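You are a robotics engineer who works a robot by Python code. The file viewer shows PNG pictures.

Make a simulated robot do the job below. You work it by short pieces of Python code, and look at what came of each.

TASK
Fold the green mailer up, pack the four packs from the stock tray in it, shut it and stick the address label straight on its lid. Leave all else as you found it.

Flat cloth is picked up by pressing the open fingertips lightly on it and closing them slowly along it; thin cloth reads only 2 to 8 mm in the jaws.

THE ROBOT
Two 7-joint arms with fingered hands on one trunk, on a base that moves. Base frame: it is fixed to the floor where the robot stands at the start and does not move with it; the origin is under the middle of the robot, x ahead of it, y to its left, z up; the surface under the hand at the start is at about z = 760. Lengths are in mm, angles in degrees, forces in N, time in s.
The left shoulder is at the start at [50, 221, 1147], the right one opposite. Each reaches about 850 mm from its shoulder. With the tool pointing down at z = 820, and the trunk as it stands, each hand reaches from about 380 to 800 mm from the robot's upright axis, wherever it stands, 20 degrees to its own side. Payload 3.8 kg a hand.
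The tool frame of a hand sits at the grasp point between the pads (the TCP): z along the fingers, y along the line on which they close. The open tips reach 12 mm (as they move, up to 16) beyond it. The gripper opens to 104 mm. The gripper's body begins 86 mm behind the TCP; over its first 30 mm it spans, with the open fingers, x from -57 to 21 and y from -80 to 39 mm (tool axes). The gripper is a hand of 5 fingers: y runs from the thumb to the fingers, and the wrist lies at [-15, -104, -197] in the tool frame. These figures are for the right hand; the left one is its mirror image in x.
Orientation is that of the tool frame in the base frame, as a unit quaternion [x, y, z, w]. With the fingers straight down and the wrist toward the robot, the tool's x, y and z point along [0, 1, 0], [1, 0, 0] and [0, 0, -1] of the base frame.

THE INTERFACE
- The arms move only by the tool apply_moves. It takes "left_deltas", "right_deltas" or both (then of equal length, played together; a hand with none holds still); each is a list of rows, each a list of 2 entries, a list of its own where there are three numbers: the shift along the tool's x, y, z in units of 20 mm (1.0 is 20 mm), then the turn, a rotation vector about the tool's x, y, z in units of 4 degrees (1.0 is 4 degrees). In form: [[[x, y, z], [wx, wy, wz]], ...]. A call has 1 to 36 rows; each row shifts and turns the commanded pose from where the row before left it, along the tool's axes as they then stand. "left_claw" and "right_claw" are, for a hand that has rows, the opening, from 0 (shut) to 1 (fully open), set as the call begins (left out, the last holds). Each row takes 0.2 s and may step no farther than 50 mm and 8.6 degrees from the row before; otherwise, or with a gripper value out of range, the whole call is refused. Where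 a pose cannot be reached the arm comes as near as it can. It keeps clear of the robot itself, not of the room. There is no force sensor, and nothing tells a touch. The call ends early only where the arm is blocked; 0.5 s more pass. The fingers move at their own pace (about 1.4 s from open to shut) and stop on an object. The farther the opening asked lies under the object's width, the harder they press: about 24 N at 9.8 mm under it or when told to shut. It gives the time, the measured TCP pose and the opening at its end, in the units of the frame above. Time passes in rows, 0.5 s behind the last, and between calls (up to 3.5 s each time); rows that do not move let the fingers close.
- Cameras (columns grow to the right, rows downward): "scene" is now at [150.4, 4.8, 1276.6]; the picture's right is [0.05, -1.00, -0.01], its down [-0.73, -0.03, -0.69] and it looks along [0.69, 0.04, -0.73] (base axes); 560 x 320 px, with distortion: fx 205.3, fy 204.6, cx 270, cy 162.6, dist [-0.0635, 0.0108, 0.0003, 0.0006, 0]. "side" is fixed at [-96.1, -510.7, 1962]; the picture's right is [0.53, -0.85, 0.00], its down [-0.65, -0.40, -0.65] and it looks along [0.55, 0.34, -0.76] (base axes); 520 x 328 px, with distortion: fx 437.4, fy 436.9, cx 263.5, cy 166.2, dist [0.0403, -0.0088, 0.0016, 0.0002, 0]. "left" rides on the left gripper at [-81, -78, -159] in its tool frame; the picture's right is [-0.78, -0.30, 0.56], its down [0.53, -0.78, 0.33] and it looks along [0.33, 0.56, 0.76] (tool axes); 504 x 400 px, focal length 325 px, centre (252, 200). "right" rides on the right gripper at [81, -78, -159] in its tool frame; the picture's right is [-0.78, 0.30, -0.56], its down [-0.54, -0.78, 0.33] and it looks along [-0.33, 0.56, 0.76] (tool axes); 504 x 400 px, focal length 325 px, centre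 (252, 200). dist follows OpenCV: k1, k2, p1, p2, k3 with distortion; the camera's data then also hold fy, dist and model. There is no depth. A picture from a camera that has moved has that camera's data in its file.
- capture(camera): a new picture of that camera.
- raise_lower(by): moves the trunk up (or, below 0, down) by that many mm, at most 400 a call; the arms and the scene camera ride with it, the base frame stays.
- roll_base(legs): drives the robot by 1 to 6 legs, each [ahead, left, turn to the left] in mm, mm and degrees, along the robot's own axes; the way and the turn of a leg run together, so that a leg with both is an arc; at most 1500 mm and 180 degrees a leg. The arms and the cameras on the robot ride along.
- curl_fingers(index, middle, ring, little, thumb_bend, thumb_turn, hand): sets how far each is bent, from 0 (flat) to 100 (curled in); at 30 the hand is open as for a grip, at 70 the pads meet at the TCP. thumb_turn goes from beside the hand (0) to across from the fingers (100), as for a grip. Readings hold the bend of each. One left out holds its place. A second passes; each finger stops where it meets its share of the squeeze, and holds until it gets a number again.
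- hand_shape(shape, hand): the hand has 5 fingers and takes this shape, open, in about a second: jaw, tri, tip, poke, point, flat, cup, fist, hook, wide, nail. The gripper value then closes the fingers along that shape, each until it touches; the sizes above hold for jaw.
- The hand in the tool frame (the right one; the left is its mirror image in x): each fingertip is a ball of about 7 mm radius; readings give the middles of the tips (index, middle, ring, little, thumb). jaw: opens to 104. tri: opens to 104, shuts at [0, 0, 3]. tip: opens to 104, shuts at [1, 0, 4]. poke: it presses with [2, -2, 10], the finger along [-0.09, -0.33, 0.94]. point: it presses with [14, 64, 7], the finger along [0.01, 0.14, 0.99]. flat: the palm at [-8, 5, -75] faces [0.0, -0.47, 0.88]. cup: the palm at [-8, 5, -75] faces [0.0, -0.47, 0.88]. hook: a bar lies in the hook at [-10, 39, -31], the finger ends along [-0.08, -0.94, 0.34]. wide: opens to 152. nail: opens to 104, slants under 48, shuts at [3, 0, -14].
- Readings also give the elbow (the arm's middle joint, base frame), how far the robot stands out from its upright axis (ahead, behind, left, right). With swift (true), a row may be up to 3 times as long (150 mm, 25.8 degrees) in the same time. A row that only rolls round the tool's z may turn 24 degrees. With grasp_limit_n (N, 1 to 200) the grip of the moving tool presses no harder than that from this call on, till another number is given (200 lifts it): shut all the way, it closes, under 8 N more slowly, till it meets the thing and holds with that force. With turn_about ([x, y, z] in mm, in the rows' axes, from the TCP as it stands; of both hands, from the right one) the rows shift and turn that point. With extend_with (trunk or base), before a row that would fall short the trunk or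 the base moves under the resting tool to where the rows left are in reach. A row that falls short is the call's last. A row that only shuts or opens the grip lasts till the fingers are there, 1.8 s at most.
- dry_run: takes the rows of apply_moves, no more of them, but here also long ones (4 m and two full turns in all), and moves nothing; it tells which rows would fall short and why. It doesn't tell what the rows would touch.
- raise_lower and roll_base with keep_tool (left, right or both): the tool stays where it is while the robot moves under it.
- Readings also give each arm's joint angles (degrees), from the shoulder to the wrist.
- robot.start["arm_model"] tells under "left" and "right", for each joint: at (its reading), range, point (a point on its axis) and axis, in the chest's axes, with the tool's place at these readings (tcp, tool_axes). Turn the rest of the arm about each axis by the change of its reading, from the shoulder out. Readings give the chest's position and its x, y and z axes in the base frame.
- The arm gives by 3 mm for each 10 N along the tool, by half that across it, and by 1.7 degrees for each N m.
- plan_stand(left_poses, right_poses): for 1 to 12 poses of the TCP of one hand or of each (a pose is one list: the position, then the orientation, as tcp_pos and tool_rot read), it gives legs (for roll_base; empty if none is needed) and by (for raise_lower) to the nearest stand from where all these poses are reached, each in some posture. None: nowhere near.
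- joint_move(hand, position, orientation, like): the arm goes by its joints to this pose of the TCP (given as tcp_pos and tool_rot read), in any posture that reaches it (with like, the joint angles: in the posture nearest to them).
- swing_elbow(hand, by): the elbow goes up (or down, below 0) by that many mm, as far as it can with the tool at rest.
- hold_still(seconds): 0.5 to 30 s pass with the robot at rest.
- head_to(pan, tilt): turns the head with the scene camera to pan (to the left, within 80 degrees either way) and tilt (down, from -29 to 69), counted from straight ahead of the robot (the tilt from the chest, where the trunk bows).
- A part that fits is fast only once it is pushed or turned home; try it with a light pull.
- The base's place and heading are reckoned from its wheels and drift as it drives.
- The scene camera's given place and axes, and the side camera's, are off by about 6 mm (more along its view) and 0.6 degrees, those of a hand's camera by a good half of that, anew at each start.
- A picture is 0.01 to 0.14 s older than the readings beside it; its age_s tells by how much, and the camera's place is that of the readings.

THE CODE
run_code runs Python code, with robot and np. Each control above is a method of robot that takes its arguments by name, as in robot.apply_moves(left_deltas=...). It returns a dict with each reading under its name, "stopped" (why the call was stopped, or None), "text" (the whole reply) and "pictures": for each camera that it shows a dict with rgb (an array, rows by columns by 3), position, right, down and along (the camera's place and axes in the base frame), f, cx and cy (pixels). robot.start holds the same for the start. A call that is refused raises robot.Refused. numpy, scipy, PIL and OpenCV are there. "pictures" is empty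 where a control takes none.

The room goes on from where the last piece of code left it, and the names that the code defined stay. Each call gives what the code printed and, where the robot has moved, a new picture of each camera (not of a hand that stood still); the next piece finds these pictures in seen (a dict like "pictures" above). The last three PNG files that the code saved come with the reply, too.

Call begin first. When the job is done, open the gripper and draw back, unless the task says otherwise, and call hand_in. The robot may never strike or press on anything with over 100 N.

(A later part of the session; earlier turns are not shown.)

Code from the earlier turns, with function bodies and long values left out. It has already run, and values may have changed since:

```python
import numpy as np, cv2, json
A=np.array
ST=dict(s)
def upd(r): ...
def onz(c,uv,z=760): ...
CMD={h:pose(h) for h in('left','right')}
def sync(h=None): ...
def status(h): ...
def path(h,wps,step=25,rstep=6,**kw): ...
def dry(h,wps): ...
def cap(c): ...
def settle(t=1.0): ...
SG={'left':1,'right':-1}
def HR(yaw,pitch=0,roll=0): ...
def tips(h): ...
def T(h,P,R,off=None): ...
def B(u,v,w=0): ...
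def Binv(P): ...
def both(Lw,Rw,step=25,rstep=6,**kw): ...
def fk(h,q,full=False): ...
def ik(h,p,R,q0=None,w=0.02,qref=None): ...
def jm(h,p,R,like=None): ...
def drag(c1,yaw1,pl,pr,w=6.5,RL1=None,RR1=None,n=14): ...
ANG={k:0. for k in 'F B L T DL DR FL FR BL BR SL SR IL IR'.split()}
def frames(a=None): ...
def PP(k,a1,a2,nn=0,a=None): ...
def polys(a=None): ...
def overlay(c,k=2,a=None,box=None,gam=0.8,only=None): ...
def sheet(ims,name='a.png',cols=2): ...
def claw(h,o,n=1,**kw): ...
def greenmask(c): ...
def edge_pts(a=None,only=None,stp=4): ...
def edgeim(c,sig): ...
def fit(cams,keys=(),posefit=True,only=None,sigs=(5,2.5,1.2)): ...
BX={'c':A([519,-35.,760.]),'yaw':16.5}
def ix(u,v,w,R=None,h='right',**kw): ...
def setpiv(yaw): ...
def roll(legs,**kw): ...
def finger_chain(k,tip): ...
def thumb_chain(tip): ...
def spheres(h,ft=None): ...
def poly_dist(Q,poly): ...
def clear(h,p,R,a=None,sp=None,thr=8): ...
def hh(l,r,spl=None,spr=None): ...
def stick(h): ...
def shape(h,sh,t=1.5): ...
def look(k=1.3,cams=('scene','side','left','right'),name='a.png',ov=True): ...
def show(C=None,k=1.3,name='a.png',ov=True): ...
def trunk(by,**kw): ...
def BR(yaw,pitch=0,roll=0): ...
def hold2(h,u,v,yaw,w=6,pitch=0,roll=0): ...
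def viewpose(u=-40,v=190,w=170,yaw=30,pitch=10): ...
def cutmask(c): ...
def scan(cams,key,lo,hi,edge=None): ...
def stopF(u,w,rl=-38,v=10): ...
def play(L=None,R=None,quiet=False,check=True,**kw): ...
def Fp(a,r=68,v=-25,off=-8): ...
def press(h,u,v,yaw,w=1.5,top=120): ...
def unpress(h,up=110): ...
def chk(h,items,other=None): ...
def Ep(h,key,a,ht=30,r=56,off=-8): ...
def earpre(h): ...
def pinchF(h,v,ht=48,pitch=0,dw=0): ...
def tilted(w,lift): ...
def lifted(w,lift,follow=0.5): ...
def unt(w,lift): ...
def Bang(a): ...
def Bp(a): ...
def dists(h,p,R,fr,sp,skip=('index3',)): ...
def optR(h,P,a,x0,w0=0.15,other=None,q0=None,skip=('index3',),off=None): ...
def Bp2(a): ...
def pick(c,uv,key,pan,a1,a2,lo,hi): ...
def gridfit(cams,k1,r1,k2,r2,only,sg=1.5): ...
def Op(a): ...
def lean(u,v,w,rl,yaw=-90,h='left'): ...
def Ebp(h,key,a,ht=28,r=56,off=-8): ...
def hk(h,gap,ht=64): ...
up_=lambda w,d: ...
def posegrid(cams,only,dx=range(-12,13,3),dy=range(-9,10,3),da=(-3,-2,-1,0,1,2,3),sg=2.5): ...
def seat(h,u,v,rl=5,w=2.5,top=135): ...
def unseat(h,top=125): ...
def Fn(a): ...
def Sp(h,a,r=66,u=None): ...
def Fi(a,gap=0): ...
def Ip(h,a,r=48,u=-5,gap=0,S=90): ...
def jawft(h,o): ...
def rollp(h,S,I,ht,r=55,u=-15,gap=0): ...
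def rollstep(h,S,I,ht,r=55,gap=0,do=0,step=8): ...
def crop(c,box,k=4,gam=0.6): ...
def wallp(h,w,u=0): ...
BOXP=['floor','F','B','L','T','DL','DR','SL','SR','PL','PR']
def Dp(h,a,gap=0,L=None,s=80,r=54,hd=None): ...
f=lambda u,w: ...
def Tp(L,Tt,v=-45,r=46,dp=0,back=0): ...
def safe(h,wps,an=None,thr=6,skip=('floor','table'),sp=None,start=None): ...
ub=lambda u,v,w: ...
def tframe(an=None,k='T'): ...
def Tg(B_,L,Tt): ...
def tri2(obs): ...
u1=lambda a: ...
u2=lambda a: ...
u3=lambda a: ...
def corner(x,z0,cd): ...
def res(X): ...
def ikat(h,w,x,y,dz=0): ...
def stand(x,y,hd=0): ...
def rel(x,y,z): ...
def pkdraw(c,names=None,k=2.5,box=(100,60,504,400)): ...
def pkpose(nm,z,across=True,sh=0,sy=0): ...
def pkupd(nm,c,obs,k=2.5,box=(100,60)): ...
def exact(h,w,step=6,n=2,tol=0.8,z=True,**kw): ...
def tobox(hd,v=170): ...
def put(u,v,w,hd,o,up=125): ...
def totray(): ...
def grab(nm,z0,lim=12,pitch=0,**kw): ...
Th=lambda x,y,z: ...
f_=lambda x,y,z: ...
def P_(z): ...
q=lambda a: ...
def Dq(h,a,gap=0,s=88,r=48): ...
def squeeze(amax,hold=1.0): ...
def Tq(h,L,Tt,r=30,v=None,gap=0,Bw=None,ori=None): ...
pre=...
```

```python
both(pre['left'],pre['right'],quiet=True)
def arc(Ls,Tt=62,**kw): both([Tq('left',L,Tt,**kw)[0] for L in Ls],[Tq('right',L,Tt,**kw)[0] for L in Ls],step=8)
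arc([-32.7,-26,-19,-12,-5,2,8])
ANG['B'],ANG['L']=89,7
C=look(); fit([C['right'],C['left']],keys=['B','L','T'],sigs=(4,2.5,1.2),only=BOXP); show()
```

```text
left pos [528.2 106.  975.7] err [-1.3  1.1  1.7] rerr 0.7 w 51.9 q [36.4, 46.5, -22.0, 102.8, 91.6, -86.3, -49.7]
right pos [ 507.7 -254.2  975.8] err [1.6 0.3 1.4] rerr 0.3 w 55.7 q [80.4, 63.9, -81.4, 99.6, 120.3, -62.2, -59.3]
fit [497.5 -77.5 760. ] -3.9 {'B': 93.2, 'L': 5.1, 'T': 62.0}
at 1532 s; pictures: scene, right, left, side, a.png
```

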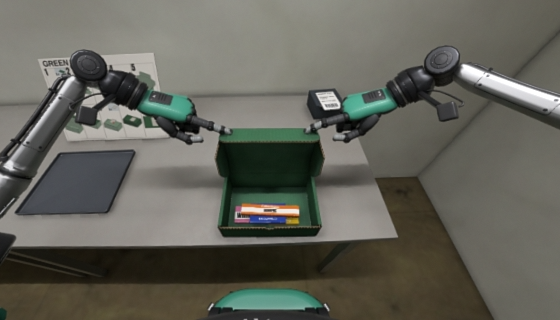

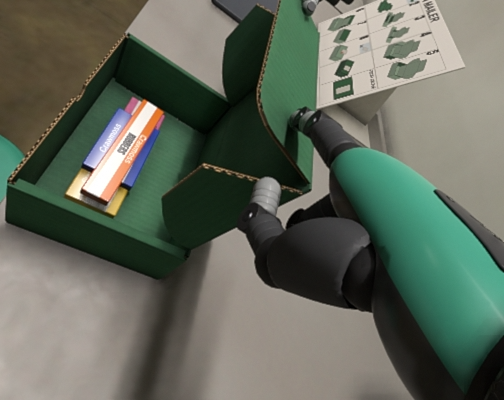

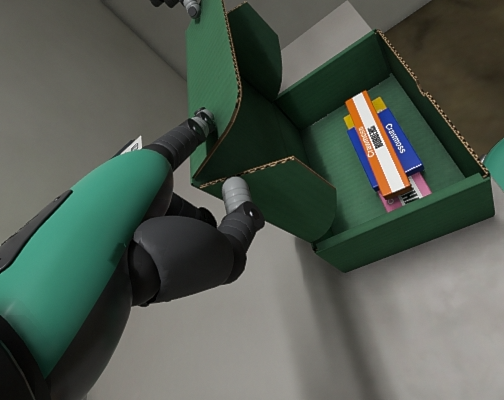

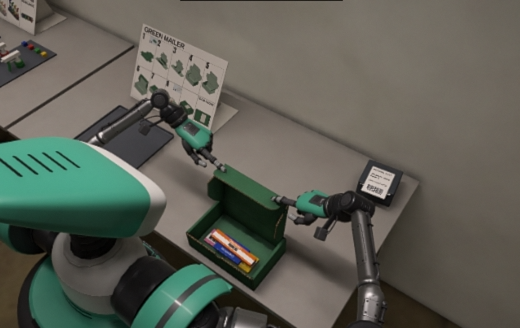

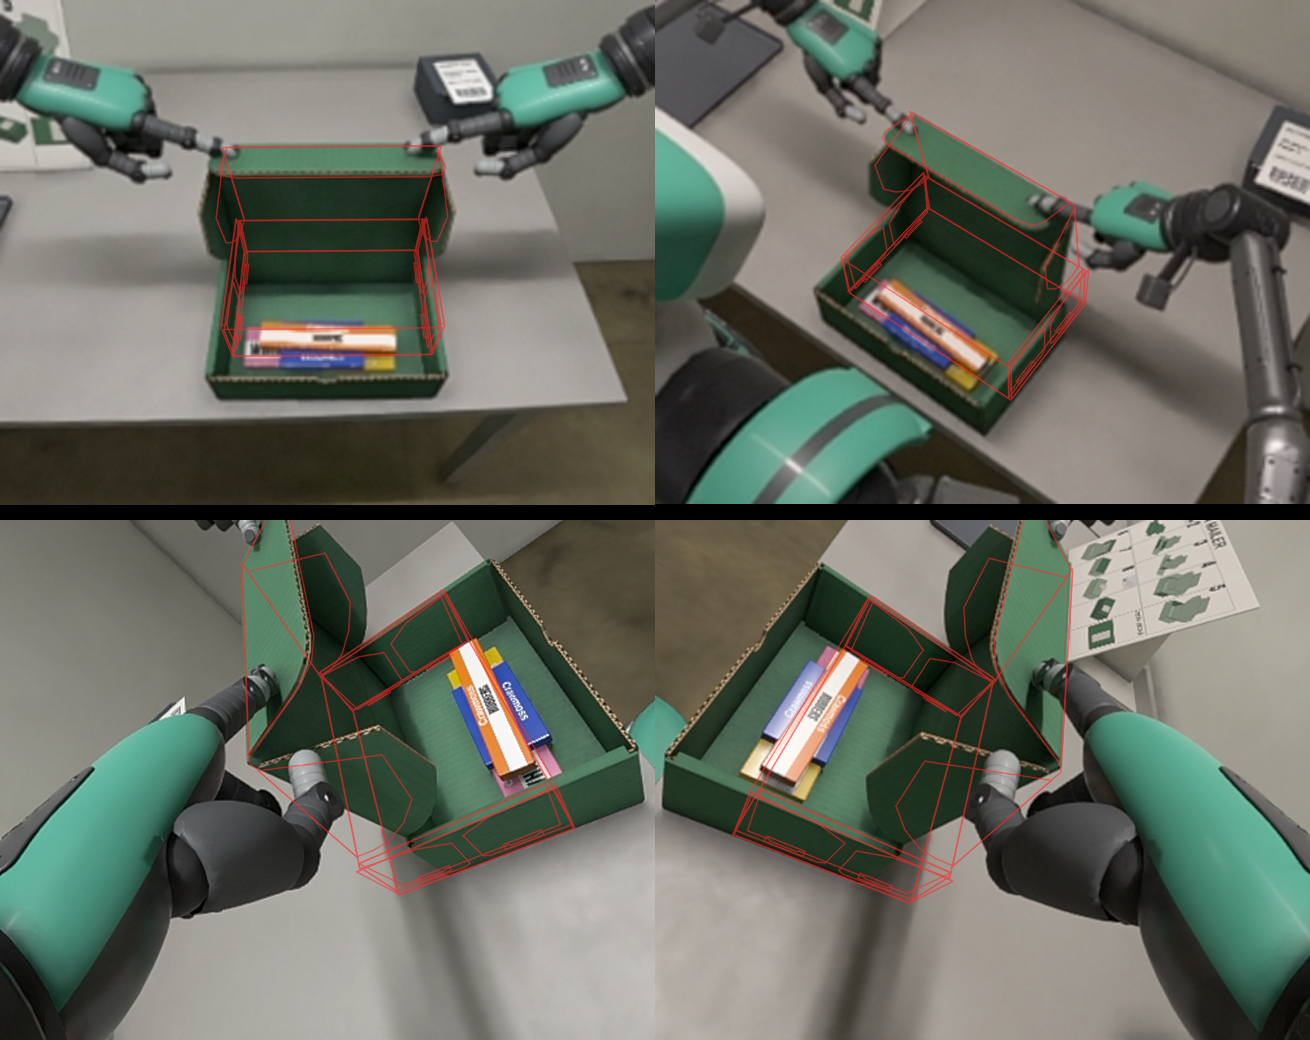

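```python
BX['c'][:2]=[426,-72]; BX['yaw']=-3.8; ANG['B'],ANG['L'],ANG['T']=89,-14,70
posegrid([C['right'],C['left']],['floor','F','SL','SR','PL','PR'])
gridfit([C['right'],C['left']],'L',range(-25,5,1),'T',range(55,95,2),only=['L','T','DL','DR'])
fit([C['right'],C['left']],keys=['B','L','T','DL','DR'],sigs=(2.5,1.2),only=BOXP); show()
for h in SG: 
    o,Rt=tframe(); print(h,Rt.inv().apply(tips(h)[0]-o).round(1))
```

```text
fit [429.8 -73.  760. ] -3.49 {}
[(np.float32(1.156), -16, 89), (np.float32(1.151), -16, 87), (np.float32(1.148), -15, 85)]
fit [429.7 -72.9 760. ] -3.46 {'B': 88.9, 'L': -15.3, 'T': 87.4, 'DL': 83.8, 'DR': 85.6}
left [90.8 42.4 12.9]
right [-78.5  45.1  18.1]
at 1532 s; pictures: a.png
```

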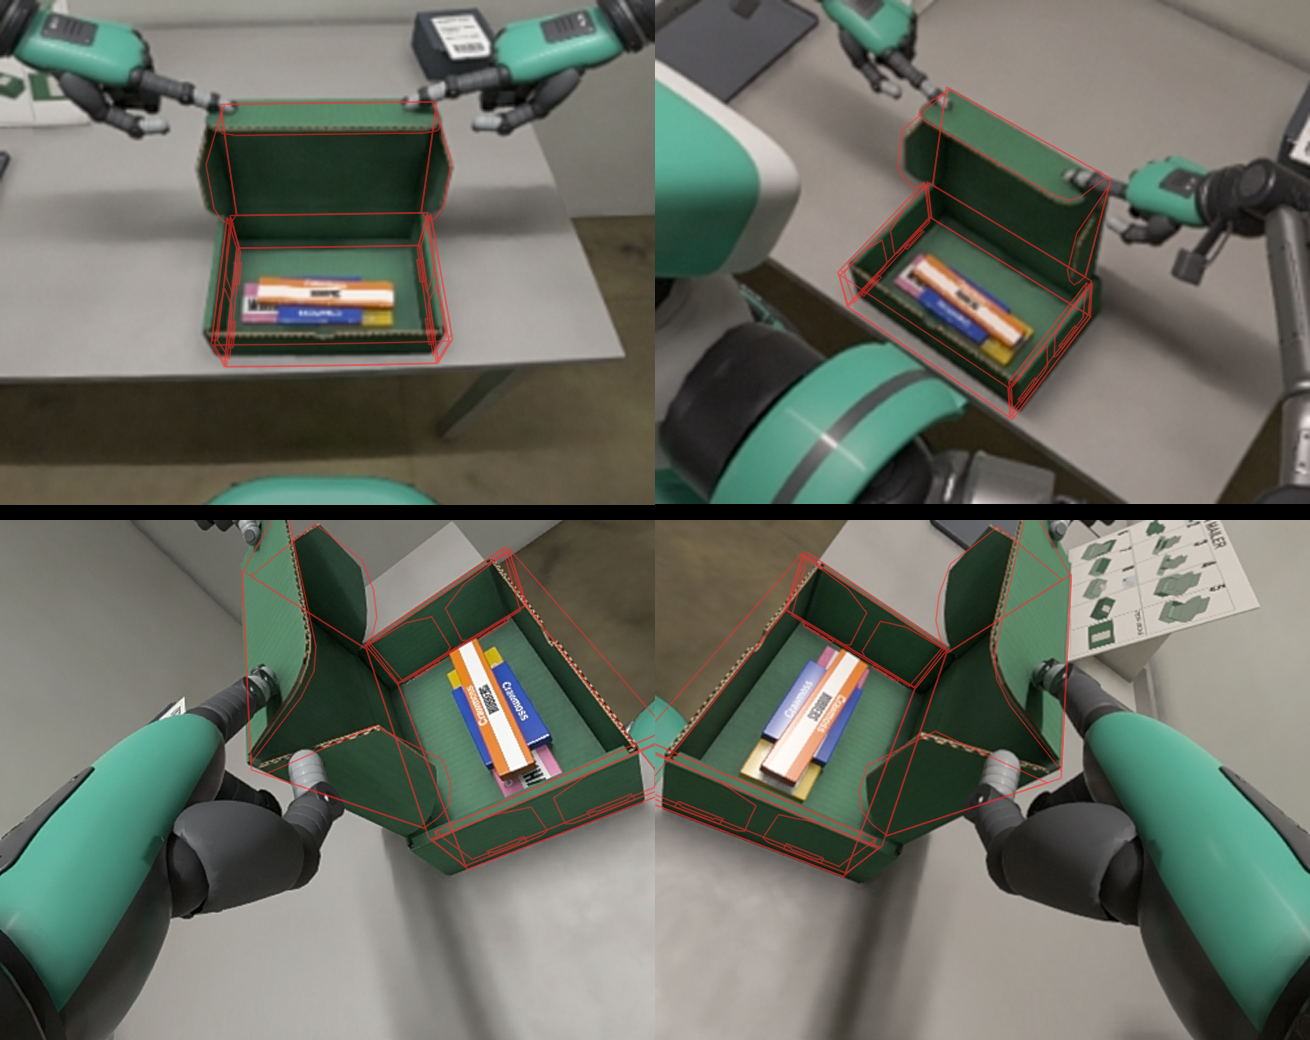

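```python
sheet([crop(C['left'],(170,0,504,330),2.2,0.6),crop(C['right'],(0,0,334,330),2.2,0.6),crop(C['side'],(170,160,310,300),5.2,0.6),crop(C['scene'],(200,110,340,250),5.2,0.6)],'a.png')
```

```text
at 1532 s; pictures: a.png
```

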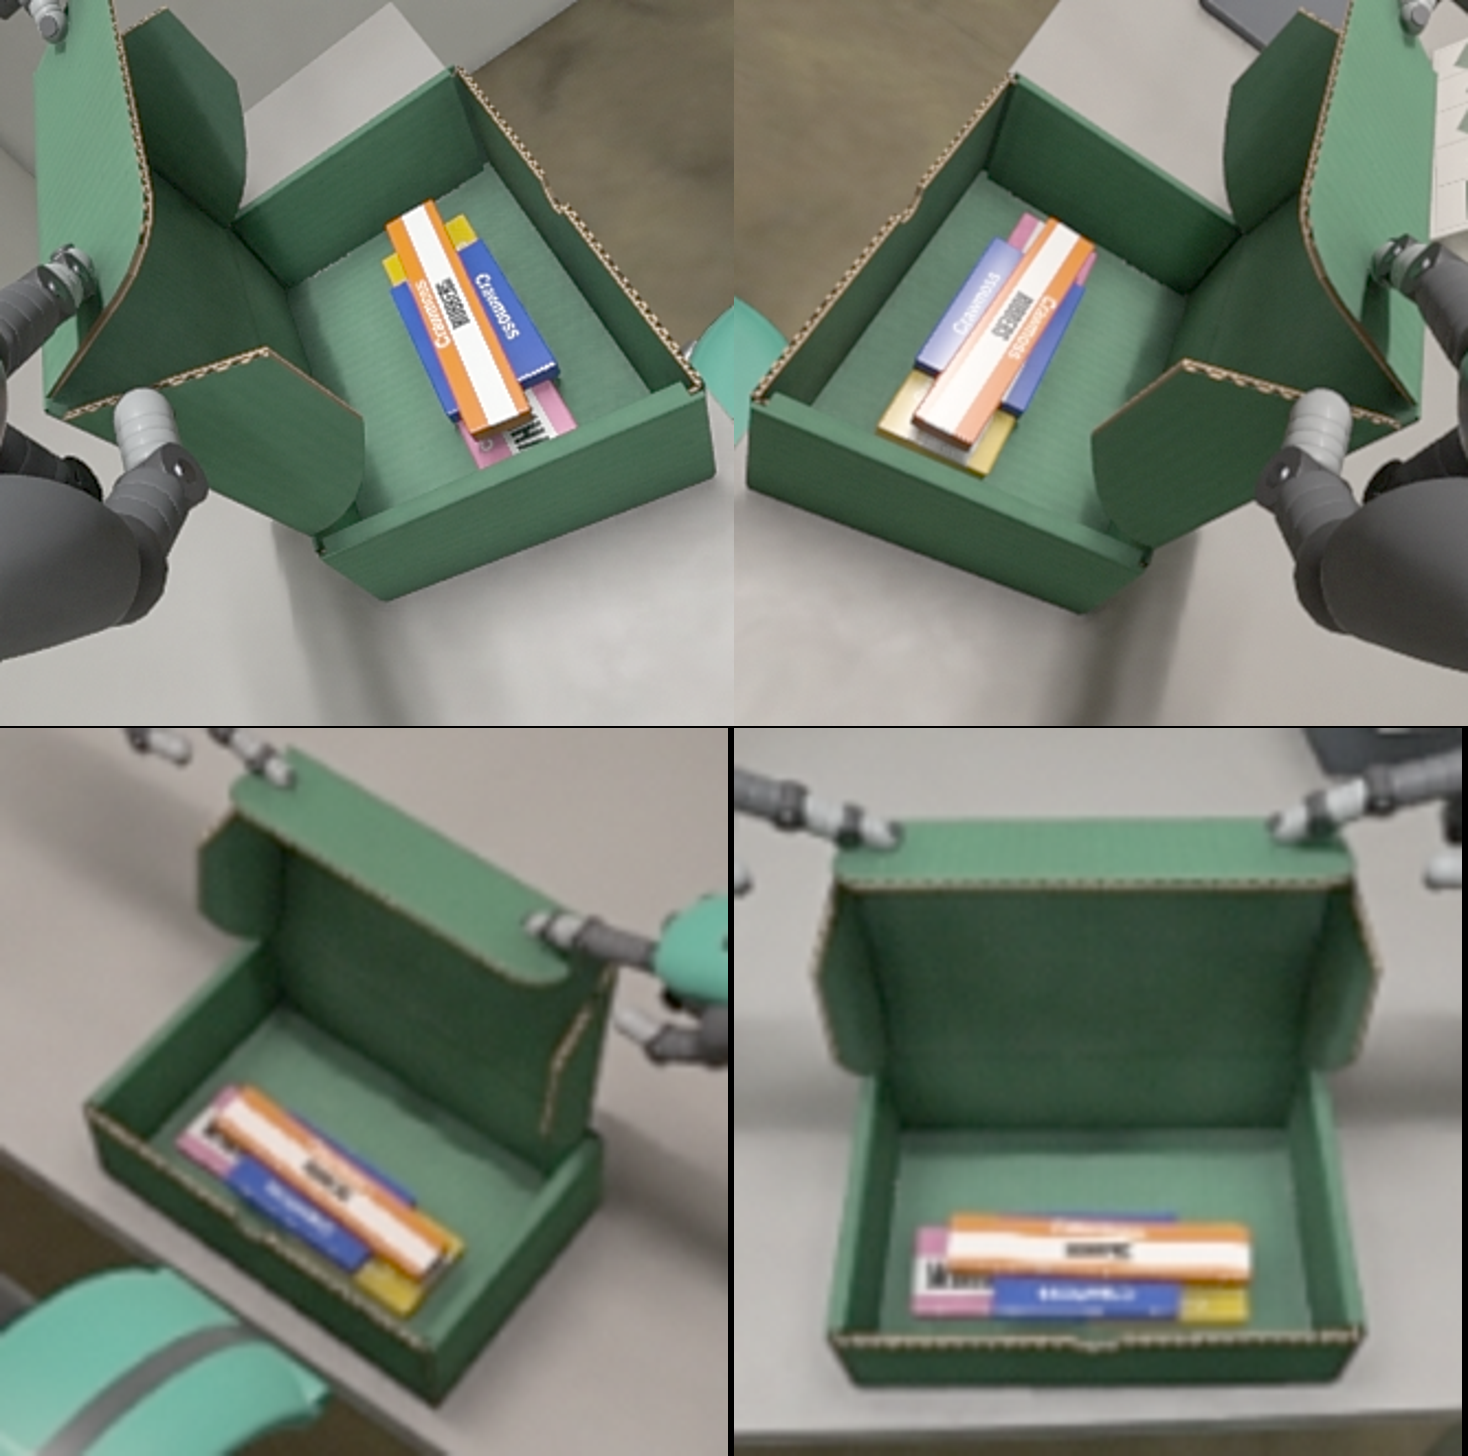

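```python
qL=lambda a:(A(a)+0.5)/2.2-0.5+[170,0]; qR=lambda a:(A(a)-[734,0]+0.5)/2.2-0.5
Pc=A([onz(C['left'],qL((384,601)),760),onz(C['left'],qL((716,475)),760),onz(C['right'],qR((1083,613)),760),onz(C['right'],qR((747,485)),760)]); print(Pc.round(1))
BX['c'][:2]=Pc.mean(0)[:2]; ANG['B'],ANG['L'],ANG['T']=91,-9,72
gridfit([C['right'],C['left']],'L',range(-20,5,1),'T',range(55,95,2),only=['L','T','DL','DR'])
fit([C['right'],C['left']],keys=['B','L','T','DL','DR'],sigs=(2.5,1.2),only=BOXP); show()
for h in SG: 
    o,Rt=tframe(); print(h,Rt.inv().apply(tips(h)[0]-o).round(1))
```

```text
[[ 535.4   46.3  760. ]
 [ 374.9   57.   760. ]
 [ 519.6 -204.1  760. ]
 [ 358.5 -194.5  760. ]]
[(np.float32(1.377), -11, 81), (np.float32(1.37), -10, 77), (np.float32(1.366), -10, 79)]
fit [448.  -73.8 760. ] -3.71 {'B': 91.1, 'L': -10.3, 'T': 79.2, 'DL': 85.5, 'DR': 84.6}
left [90.9 38.2  9.3]
right [-78.4  40.2  14.6]
at 1532 s; pictures: a.png
```

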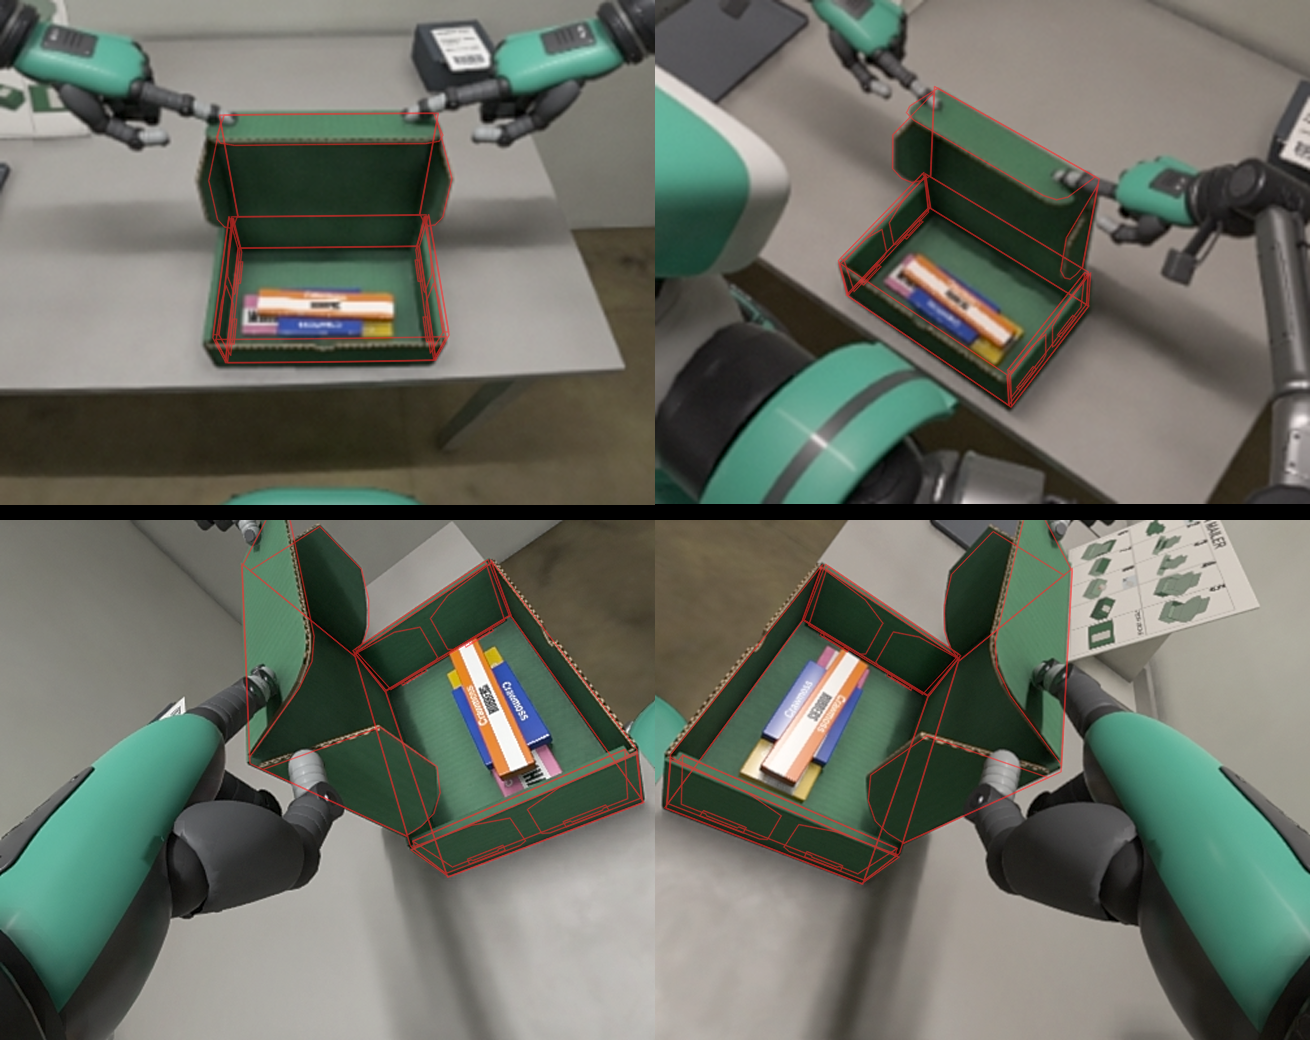

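```python
pl,Rl=CMD['left']; pr_,Rr=CMD['right']
both([(pl+ub(18,0,30),Rl),(pl+ub(10,70,50),Rl),T('left',B(-20,200,200),BR(-75,5))],[(pr_+ub(18,0,30),Rr),(pr_+ub(18,-30,50),Rr),(pr_+ub(10,-70,50),Rr)],step=12,quiet=True)
settle(1); ANG['L'],ANG['T']=-18,68
C=look(); gridfit([C['right'],C['left']],'L',range(-30,-5,1),'T',range(55,85,2),only=['L','T','DL','DR'])
fit([C['right'],C['left']],keys=['B','L','T'],sigs=(2.5,1.2),only=BOXP); show()
stopL=lambda g: T('left',PP('F',0,35,-8-g),BR(-55,25))
wl=[T('left',B(-110,150,150),BR(-65,15)),stopL(25),stopL(0.5)]
safe('left',wl,skip=()); dry('left',wl)
L0,T0=ANG['L'],ANG['T']
def Tr(L,Tt,r=38,v=-5,gap=0,Bw=91):
    an={'B':Bw,'L':L,'T':Tt}; al=Bw-90+L+Tt
    return T('right',PP('T',v,r,-8-gap,an),BR(np.interp(al,[45,90,130,168],[92,85,65,50]),np.interp(al,[45,90,168],[0,0,12]),np.interp(al,[45,90,130,168],[12,0,-12,-10]))),an
chk('right',[(str(s),)+Tr(*s) for s in ((L0,T0),(0,76),(15,78),(28,78),(42,80),(55,88),(58,102),(68,102))],other=stopL(0))
```

```text
[(np.float32(1.491), -19, 65), (np.float32(1.482), -18, 63), (np.float32(1.474), -19, 63)]
fit [446.7 -73.7 760. ] -3.42 {'B': 91.0, 'L': -19.0, 'T': 63.8}
left path clearance {'table': ('little1', 3.0, 0.98), 'F': ('palm', -0.9, 0.98)} hands 336
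every row is in reach
left fingertips at the last pose, as now bent (base frame): [[357.0, -68.0, 795.0], [320.0, 35.0, 781.0], [330.0, 47.0, 784.0], [339.0, 54.0, 787.0], [321.0, -20.0, 769.0]]
(-18.96279003323293, 63.83996867337883) {'T': ('thumb3', -1.7)} (279, 'index2', 'index3')  [ 89  38 -86  75 123 -78 -56] 
(0, 76) {'T': ('thumb2', -2.2)} (233, 'index1', 'index3')  [ 88  55 -87 105 113 -62 -44] 
(15, 78) {'T': ('thumb2', -0.1)} (196, 'index1', 'index3')  [ 86  64 -89 122 102 -53 -34] 
(28, 78) {'T': ('thumb2', 3.0)} (162, 'index1', 'index3')  [ 82  73 -93 135  85 -43 -20] 
(42, 80) {'T': ('index3', 2.9)} (122, 'index1', 'index3')  [ 74  78 -98 144  53 -36   2] IK 3
(55, 88) {'T': ('index3', 2.3)} (83, 'index1', 'index3')  [  66   76 -107  144   16  -31   32] IK 12
(58, 102) {'T': ('index3', 1.4)} (72, 'index2', 'index3')  [  62   74 -110  144   -6  -37   52] IK 6
(68, 102) {'T': ('index3', 0.8)} (46, 'index2', 'index3') {'F': ('palm', -1.4), 'FL': ('palm', 5.9), 'T': ('palm', 7.9), 'table': ('little1', 3.0)} [  55   71 -110  142  -18  -41   61]
at 1538 s; pictures: scene, right, left, side, a.png
```

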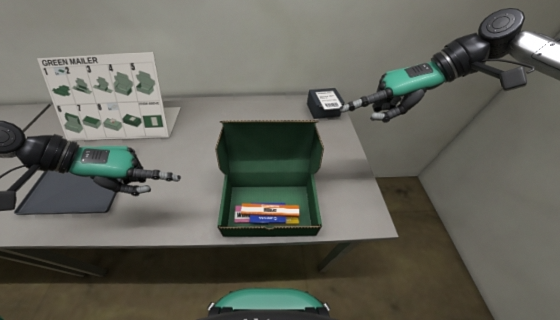

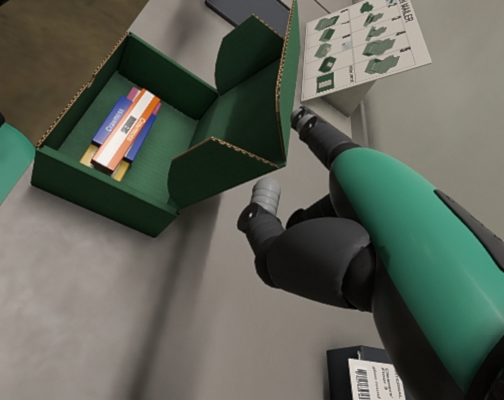

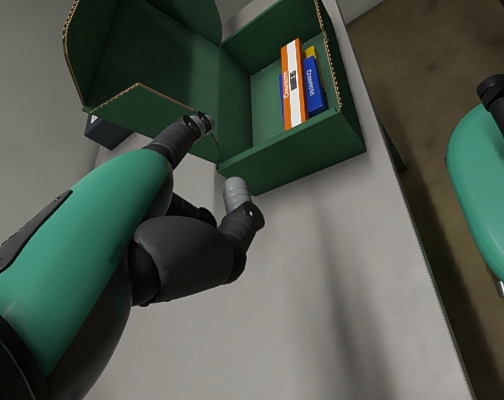

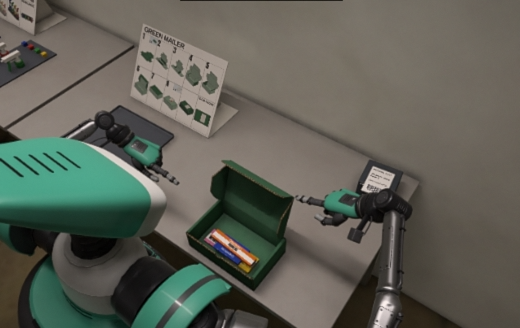

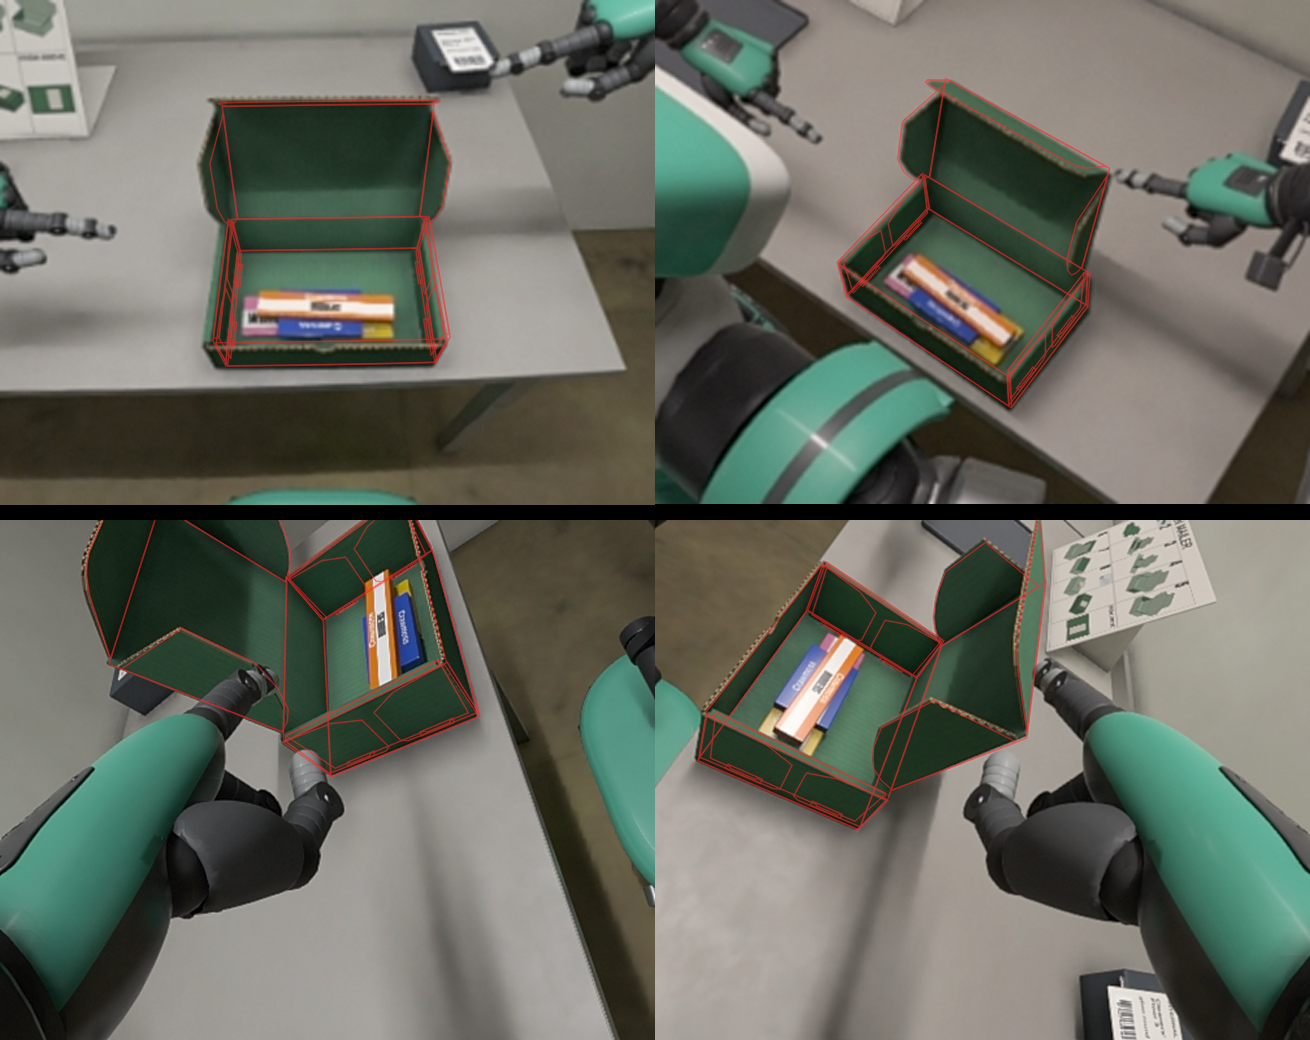

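```python
import inspect
look()
status('left');status('right')
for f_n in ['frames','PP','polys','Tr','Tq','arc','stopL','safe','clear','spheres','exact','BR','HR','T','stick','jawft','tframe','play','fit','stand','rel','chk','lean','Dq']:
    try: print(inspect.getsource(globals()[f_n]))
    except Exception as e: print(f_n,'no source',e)
```

```text
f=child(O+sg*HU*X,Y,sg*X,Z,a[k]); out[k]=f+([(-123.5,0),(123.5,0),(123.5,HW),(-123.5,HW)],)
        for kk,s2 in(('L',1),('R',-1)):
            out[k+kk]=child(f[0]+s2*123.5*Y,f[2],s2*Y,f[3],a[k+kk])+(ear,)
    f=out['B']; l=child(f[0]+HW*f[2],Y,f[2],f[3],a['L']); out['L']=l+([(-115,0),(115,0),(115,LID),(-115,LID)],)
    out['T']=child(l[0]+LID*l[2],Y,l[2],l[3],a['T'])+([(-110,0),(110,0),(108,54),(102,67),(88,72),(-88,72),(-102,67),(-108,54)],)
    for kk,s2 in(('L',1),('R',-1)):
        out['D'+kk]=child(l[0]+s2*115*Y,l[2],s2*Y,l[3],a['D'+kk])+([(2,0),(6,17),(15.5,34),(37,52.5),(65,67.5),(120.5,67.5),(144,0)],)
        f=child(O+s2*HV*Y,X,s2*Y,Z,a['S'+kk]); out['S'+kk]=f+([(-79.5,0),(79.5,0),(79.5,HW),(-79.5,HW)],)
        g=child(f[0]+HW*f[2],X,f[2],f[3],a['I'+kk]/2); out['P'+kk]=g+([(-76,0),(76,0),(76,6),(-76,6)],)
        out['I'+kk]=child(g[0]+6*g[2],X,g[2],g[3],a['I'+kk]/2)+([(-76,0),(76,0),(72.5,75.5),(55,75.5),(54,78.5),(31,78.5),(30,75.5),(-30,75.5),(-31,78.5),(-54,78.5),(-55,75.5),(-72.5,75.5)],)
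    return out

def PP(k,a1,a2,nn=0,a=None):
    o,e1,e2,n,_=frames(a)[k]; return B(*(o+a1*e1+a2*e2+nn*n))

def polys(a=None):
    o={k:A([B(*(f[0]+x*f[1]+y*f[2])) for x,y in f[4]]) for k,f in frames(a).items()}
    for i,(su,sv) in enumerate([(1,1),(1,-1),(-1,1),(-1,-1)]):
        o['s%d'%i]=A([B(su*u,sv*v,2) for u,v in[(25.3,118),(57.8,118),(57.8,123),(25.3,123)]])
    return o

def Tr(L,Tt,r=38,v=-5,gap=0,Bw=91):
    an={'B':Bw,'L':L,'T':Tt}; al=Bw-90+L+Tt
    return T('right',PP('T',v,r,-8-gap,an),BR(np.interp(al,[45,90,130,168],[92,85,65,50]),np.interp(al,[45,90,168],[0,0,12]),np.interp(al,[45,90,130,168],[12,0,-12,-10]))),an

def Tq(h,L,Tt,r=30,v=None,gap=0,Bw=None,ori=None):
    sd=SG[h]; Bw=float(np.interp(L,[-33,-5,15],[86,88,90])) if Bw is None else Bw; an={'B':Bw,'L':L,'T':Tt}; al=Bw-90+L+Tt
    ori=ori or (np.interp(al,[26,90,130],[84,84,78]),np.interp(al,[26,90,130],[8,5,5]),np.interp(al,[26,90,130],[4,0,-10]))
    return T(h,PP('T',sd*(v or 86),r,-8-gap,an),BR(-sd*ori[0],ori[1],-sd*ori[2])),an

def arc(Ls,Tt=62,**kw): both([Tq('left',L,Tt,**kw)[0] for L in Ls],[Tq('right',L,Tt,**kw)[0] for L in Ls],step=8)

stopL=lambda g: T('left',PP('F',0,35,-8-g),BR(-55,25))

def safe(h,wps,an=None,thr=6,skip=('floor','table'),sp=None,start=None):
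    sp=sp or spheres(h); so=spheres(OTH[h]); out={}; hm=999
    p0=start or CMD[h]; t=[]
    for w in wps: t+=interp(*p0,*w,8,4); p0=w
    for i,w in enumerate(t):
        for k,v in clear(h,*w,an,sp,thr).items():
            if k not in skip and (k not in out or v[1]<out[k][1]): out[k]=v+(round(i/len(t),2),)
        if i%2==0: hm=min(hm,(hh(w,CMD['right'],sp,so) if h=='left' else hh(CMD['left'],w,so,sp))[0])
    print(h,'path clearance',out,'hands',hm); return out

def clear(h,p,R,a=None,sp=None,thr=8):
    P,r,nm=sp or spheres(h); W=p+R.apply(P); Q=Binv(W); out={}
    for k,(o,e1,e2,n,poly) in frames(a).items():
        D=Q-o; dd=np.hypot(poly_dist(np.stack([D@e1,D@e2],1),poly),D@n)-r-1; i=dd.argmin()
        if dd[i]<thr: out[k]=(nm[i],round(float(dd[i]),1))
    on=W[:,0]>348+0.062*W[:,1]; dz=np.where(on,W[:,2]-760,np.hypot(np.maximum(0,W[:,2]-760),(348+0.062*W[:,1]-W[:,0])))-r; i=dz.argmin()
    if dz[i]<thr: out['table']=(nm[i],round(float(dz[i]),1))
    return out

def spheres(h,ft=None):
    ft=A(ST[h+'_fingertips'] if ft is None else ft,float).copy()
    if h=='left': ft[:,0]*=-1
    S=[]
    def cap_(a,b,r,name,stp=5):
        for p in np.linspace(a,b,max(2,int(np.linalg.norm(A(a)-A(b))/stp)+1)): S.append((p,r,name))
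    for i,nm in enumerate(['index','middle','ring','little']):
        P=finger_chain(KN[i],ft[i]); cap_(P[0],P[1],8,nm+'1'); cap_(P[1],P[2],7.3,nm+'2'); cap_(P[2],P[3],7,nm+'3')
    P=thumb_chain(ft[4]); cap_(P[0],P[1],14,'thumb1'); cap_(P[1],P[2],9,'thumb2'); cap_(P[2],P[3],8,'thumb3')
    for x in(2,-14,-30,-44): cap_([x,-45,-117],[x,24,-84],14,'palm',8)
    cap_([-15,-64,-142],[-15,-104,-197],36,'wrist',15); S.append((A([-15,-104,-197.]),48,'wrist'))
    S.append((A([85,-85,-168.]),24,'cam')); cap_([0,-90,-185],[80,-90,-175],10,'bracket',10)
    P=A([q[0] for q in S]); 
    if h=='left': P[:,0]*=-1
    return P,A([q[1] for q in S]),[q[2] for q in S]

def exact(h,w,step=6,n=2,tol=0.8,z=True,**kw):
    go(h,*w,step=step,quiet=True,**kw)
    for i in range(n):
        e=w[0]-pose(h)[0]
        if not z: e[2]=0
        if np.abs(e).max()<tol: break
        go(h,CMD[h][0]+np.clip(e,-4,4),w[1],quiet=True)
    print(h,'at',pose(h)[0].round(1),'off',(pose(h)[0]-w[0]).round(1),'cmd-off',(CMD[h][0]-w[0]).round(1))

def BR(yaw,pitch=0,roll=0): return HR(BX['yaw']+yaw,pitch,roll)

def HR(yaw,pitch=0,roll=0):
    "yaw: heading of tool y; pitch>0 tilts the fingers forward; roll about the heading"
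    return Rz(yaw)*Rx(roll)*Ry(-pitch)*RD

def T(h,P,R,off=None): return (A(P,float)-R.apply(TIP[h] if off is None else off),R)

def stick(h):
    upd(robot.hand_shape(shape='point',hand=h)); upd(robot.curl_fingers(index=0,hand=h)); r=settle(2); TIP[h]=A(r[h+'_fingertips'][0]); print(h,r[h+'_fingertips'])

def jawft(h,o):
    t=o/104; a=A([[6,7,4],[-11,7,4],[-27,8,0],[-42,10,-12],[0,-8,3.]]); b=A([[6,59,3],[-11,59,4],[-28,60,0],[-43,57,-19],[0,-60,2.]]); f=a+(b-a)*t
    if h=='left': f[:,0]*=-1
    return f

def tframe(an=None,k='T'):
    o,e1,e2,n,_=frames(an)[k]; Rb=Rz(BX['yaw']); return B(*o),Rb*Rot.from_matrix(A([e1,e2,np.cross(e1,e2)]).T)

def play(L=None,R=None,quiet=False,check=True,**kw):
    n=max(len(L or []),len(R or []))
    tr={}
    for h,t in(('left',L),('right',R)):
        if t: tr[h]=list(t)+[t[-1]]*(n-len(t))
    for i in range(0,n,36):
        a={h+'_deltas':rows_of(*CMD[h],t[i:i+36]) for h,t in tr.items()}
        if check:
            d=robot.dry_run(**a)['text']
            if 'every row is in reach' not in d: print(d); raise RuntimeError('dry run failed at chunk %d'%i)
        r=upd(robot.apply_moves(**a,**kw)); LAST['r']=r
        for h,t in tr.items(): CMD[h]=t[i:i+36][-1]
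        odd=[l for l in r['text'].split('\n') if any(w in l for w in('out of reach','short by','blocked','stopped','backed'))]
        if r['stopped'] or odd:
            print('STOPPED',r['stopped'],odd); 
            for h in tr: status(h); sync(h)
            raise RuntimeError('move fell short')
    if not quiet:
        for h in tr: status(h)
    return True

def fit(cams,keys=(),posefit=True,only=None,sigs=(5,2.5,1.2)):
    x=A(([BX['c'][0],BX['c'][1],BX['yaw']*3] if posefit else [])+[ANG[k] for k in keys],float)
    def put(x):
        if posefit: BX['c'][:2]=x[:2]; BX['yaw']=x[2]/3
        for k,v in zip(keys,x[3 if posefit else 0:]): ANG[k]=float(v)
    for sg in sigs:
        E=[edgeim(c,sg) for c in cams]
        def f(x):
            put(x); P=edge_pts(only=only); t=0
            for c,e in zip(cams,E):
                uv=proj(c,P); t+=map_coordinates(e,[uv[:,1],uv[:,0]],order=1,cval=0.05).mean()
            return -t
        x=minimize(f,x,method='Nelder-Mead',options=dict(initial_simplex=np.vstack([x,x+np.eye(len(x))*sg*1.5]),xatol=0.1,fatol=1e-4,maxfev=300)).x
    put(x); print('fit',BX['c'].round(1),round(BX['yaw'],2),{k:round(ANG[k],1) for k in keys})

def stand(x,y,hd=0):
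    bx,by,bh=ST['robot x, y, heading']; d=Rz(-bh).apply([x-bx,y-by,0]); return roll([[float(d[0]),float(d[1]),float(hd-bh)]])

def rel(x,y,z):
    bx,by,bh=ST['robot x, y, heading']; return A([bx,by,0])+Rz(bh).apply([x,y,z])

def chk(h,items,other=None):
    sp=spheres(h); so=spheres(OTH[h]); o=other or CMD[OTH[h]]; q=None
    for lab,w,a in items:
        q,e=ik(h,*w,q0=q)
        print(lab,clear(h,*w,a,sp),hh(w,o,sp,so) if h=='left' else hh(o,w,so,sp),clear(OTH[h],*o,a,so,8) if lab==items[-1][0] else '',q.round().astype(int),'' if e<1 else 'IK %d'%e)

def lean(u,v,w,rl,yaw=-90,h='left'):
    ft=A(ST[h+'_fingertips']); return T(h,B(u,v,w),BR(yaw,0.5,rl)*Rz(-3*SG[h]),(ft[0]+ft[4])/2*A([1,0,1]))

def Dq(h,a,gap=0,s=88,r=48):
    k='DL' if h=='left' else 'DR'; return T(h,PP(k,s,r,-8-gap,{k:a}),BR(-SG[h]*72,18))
at 1538 s; pictures: a.png
```

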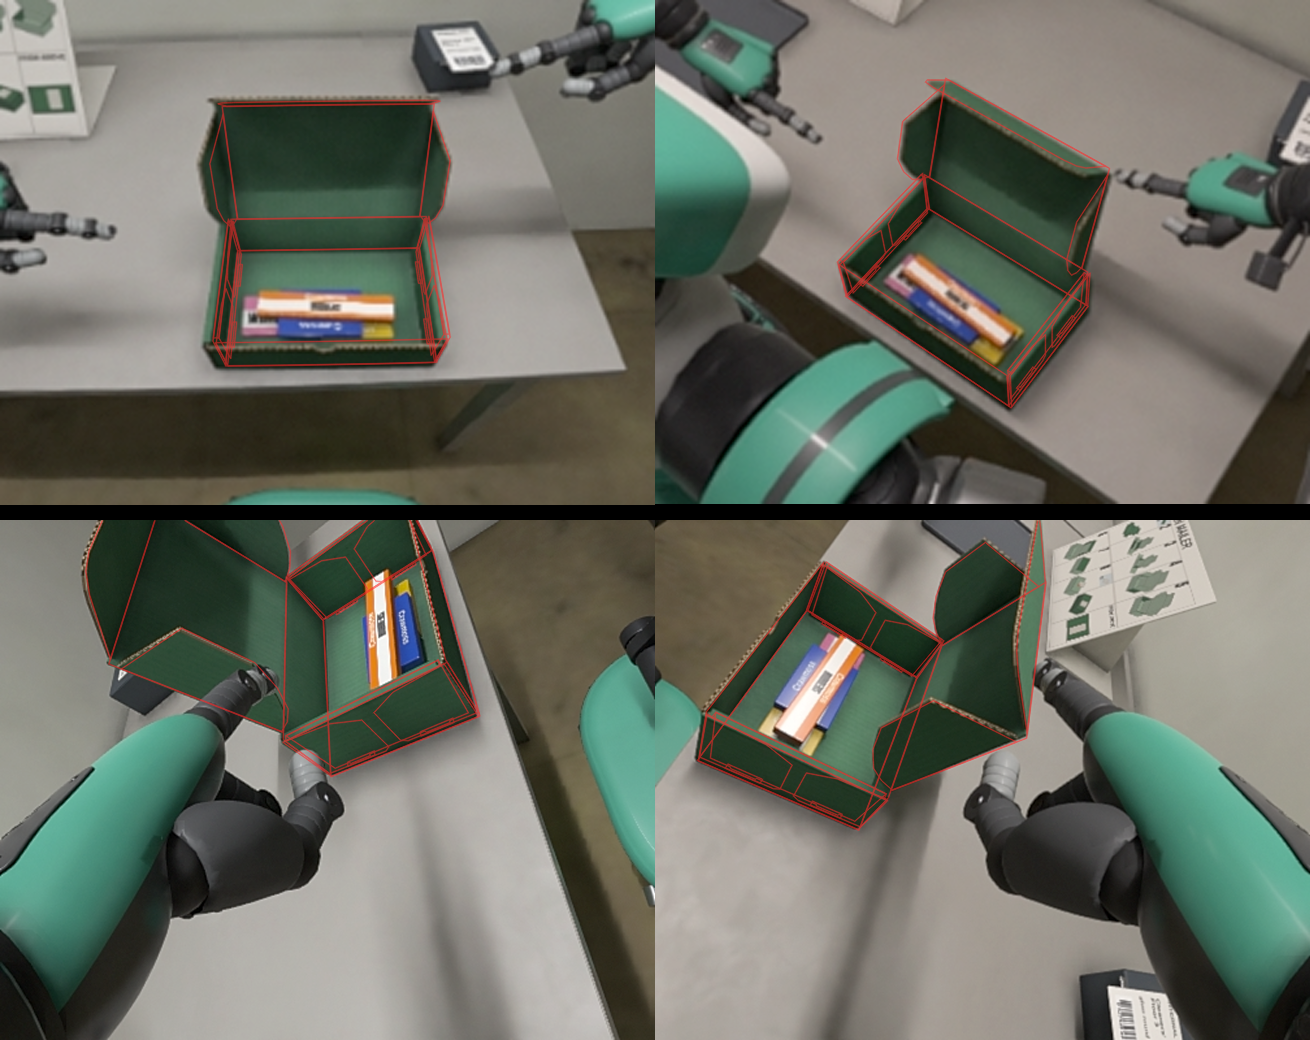

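```python
print(ST['left_fingertips'],ST['right_fingertips'])
stopL=lambda g,v=3,ht=45,hd=-42,pt=12: T('left',PP('F',v,ht,-8-g),BR(hd,pt))
print(PP('F',3,45,-8), Binv(PP('F',3,45,-8)))
for hd,pt in[(-42,12),(-50,5),(-60,0),(-35,10),(-50,-10)]:
    print(hd,pt); chk('left',[('g20',stopL(20,hd=hd,pt=pt),None),('g0',stopL(0,hd=hd,pt=pt),None)])
```

```text
[[-12.3, 95.8, -24.6], [9.9, -7.0, -56.9], [24.6, -9.6, -61.7], [36.1, -9.6, -64.6], [-18.0, 31.0, -26.0]] [[12.4, 98.5, -27.6], [-10.8, -7.2, -57.9], [-25.1, -9.7, -62.4], [-36.7, -9.8, -66.8], [18.2, 30.5, -26.3]]
[358.05028118 -65.38869247 805.91457464] [-88.96646238   3.          45.91457464]
-42 12
g20 {} (338, 'index2', 'index3')  [-52   3 -11 135  29 -40 -51] 
g0 {'F': ('index3', 0.4)} (327, 'index2', 'index3') {} [-47   2 -11 133  28 -43 -49] 
-50 5
g20 {} (336, 'index2', 'index3')  [-42  14 -13 137  24 -54 -38] 
g0 {'F': ('index3', 0.4)} (325, 'index2', 'index3') {} [-38  13 -13 136  25 -56 -37] 
-60 0
g20 {} (332, 'index1', 'index3')  [-30  26 -16 137  30 -64 -33] 
g0 {'F': ('little1', -5.4)} (321, 'index1', 'index3') {} [-26  25 -16 134  32 -66 -33] 
-35 10
g20 {} (337, 'index2', 'index3')  [-56  -1 -15 136  16 -37 -42] 
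g0 {'F': ('index3', 0.5)} (327, 'index2', 'index3') {} [-51  -2 -14 135  16 -40 -40] 
-50 -10
g20 {} (326, 'index1', 'index3')  [-26  24 -25 141  12 -77 -14] 
g0 {'F': ('index3', 0.4)} (315, 'index1', 'index3') {} [-22  22 -24 139  14 -79 -15] 
at 1538 s; pictures: none, as the robot has not moved
```

```python
w0=stopL(12)
wl=[T('left',B(-110,120,180),BR(-55,10)),T('left',B(-115,10,110),BR(-42,12)),w0]
o=safe('left',wl,skip=('floor',))
if not o:
    path('left',wl,step=20)
    C=look()
    fit([C['left'],C['right']],('L','T'),only=BOXP+['L','T'])
```

```text
left path clearance {} hands 304
left hand would fall short: row 6, 7, 8, 9, 10, 11, 12, 13, 14, 15, 16 (row 6: joint 4 at its end (1 is at the shoulder); short by 8.0 mm and 1.0 degrees; another posture of the arm reaches the last pose; with extend_with the robot looks for a place from which the rows are in reach)
left fingertips at the last pose, as now bent (base frame): [[346.0, -64.0, 805.0], [286.0, 28.0, 815.0], [294.0, 41.0, 819.0], [301.0, 49.0, 822.0], [296.0, -23.0, 793.0]]
Traceback (most recent call last):
  File "code196", line 6, in <module>
    path('left',wl,step=20)
    ~~~~^^^^^^^^^^^^^^^^^^^
  File "code3", line 51, in path
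    return play(**{('L' if h=='left' else 'R'):t},**kw)
  File "code46", line 11, in play
    if 'every row is in reach' not in d: print(d); raise RuntimeError('dry run failed at chunk %d'%i)
                                                   ^^^^^^^^^^^^^^^^^^^^^^^^^^^^^^^^^^^^^^^^^^^^^^^^^^
RuntimeError: dry run failed at chunk 0
at 1538 s; pictures: scene, side
```

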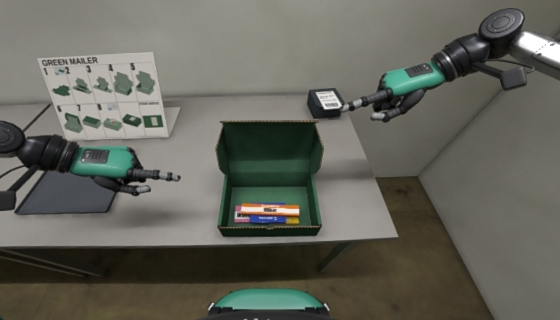

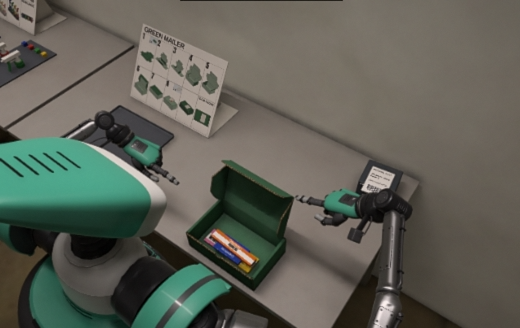

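```python
wl=[T('left',B(-60,200,80),BR(-60,10)),T('left',B(-112,150,60),BR(-48,12)),T('left',B(-112,20,50),BR(-42,12)),w0]
o=safe('left',wl,skip=('floor',))
print(dry('left',wl))
```

```text
left path clearance {} hands 333
every row is in reach
left fingertips at the last pose, as now bent (base frame): [[346.0, -64.0, 805.0], [286.0, 28.0, 815.0], [294.0, 41.0, 819.0], [301.0, 49.0, 822.0], [297.0, -23.0, 793.0]]
{'stopped': None, 'text': 'every row is in reach\nleft fingertips at the last pose, as now bent (base frame): [[346.0, -64.0, 805.0], [286.0, 28.0, 815.0], [294.0, 41.0, 819.0], [301.0, 49.0, 822.0], [297.0, -23.0, 793.0]]', 'every row is in reach': '', 'left fingertips at the last pose, as now bent (base frame)': [[346.0, -64.0, 805.0], [286.0, 28.0, 815.0], [294.0, 41.0, 819.0], [301.0, 49.0, 822.0], [297.0, -23.0, 793.0]], 'pictures': {}}
at 1538 s; pictures: scene, side
```

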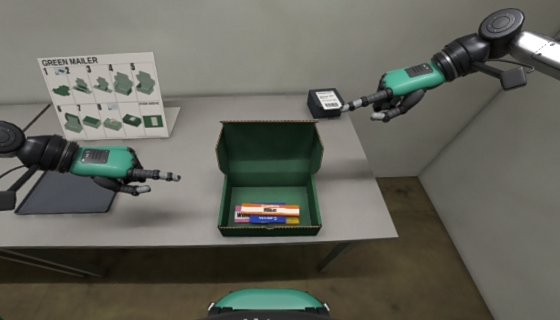

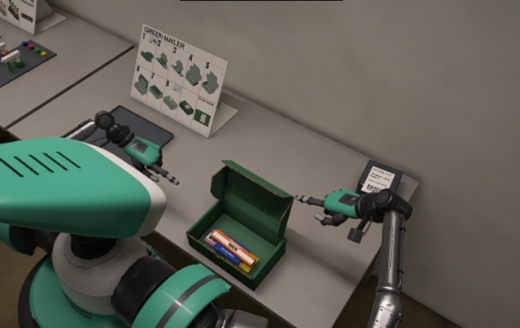

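```python
path('left',wl,step=20)
C=look()
fit([C['left'],C['right']],('L','T'),only=BOXP+['L','T'])
print(clear('right',*CMD['right'],thr=40))
```

```text
left pos [291.    8.1 761.2] err [-1.3  0.5 -0.1] rerr 0.2 w 50.9 q [-48.2, 10.5, -13.7, 134.0, 24.6, -38.0, -40.1]
fit [446.  -74.3 760. ] -3.31 {'L': -19.3, 'T': 65.0}
{}
at 1543 s; pictures: scene, left, side, a.png
```

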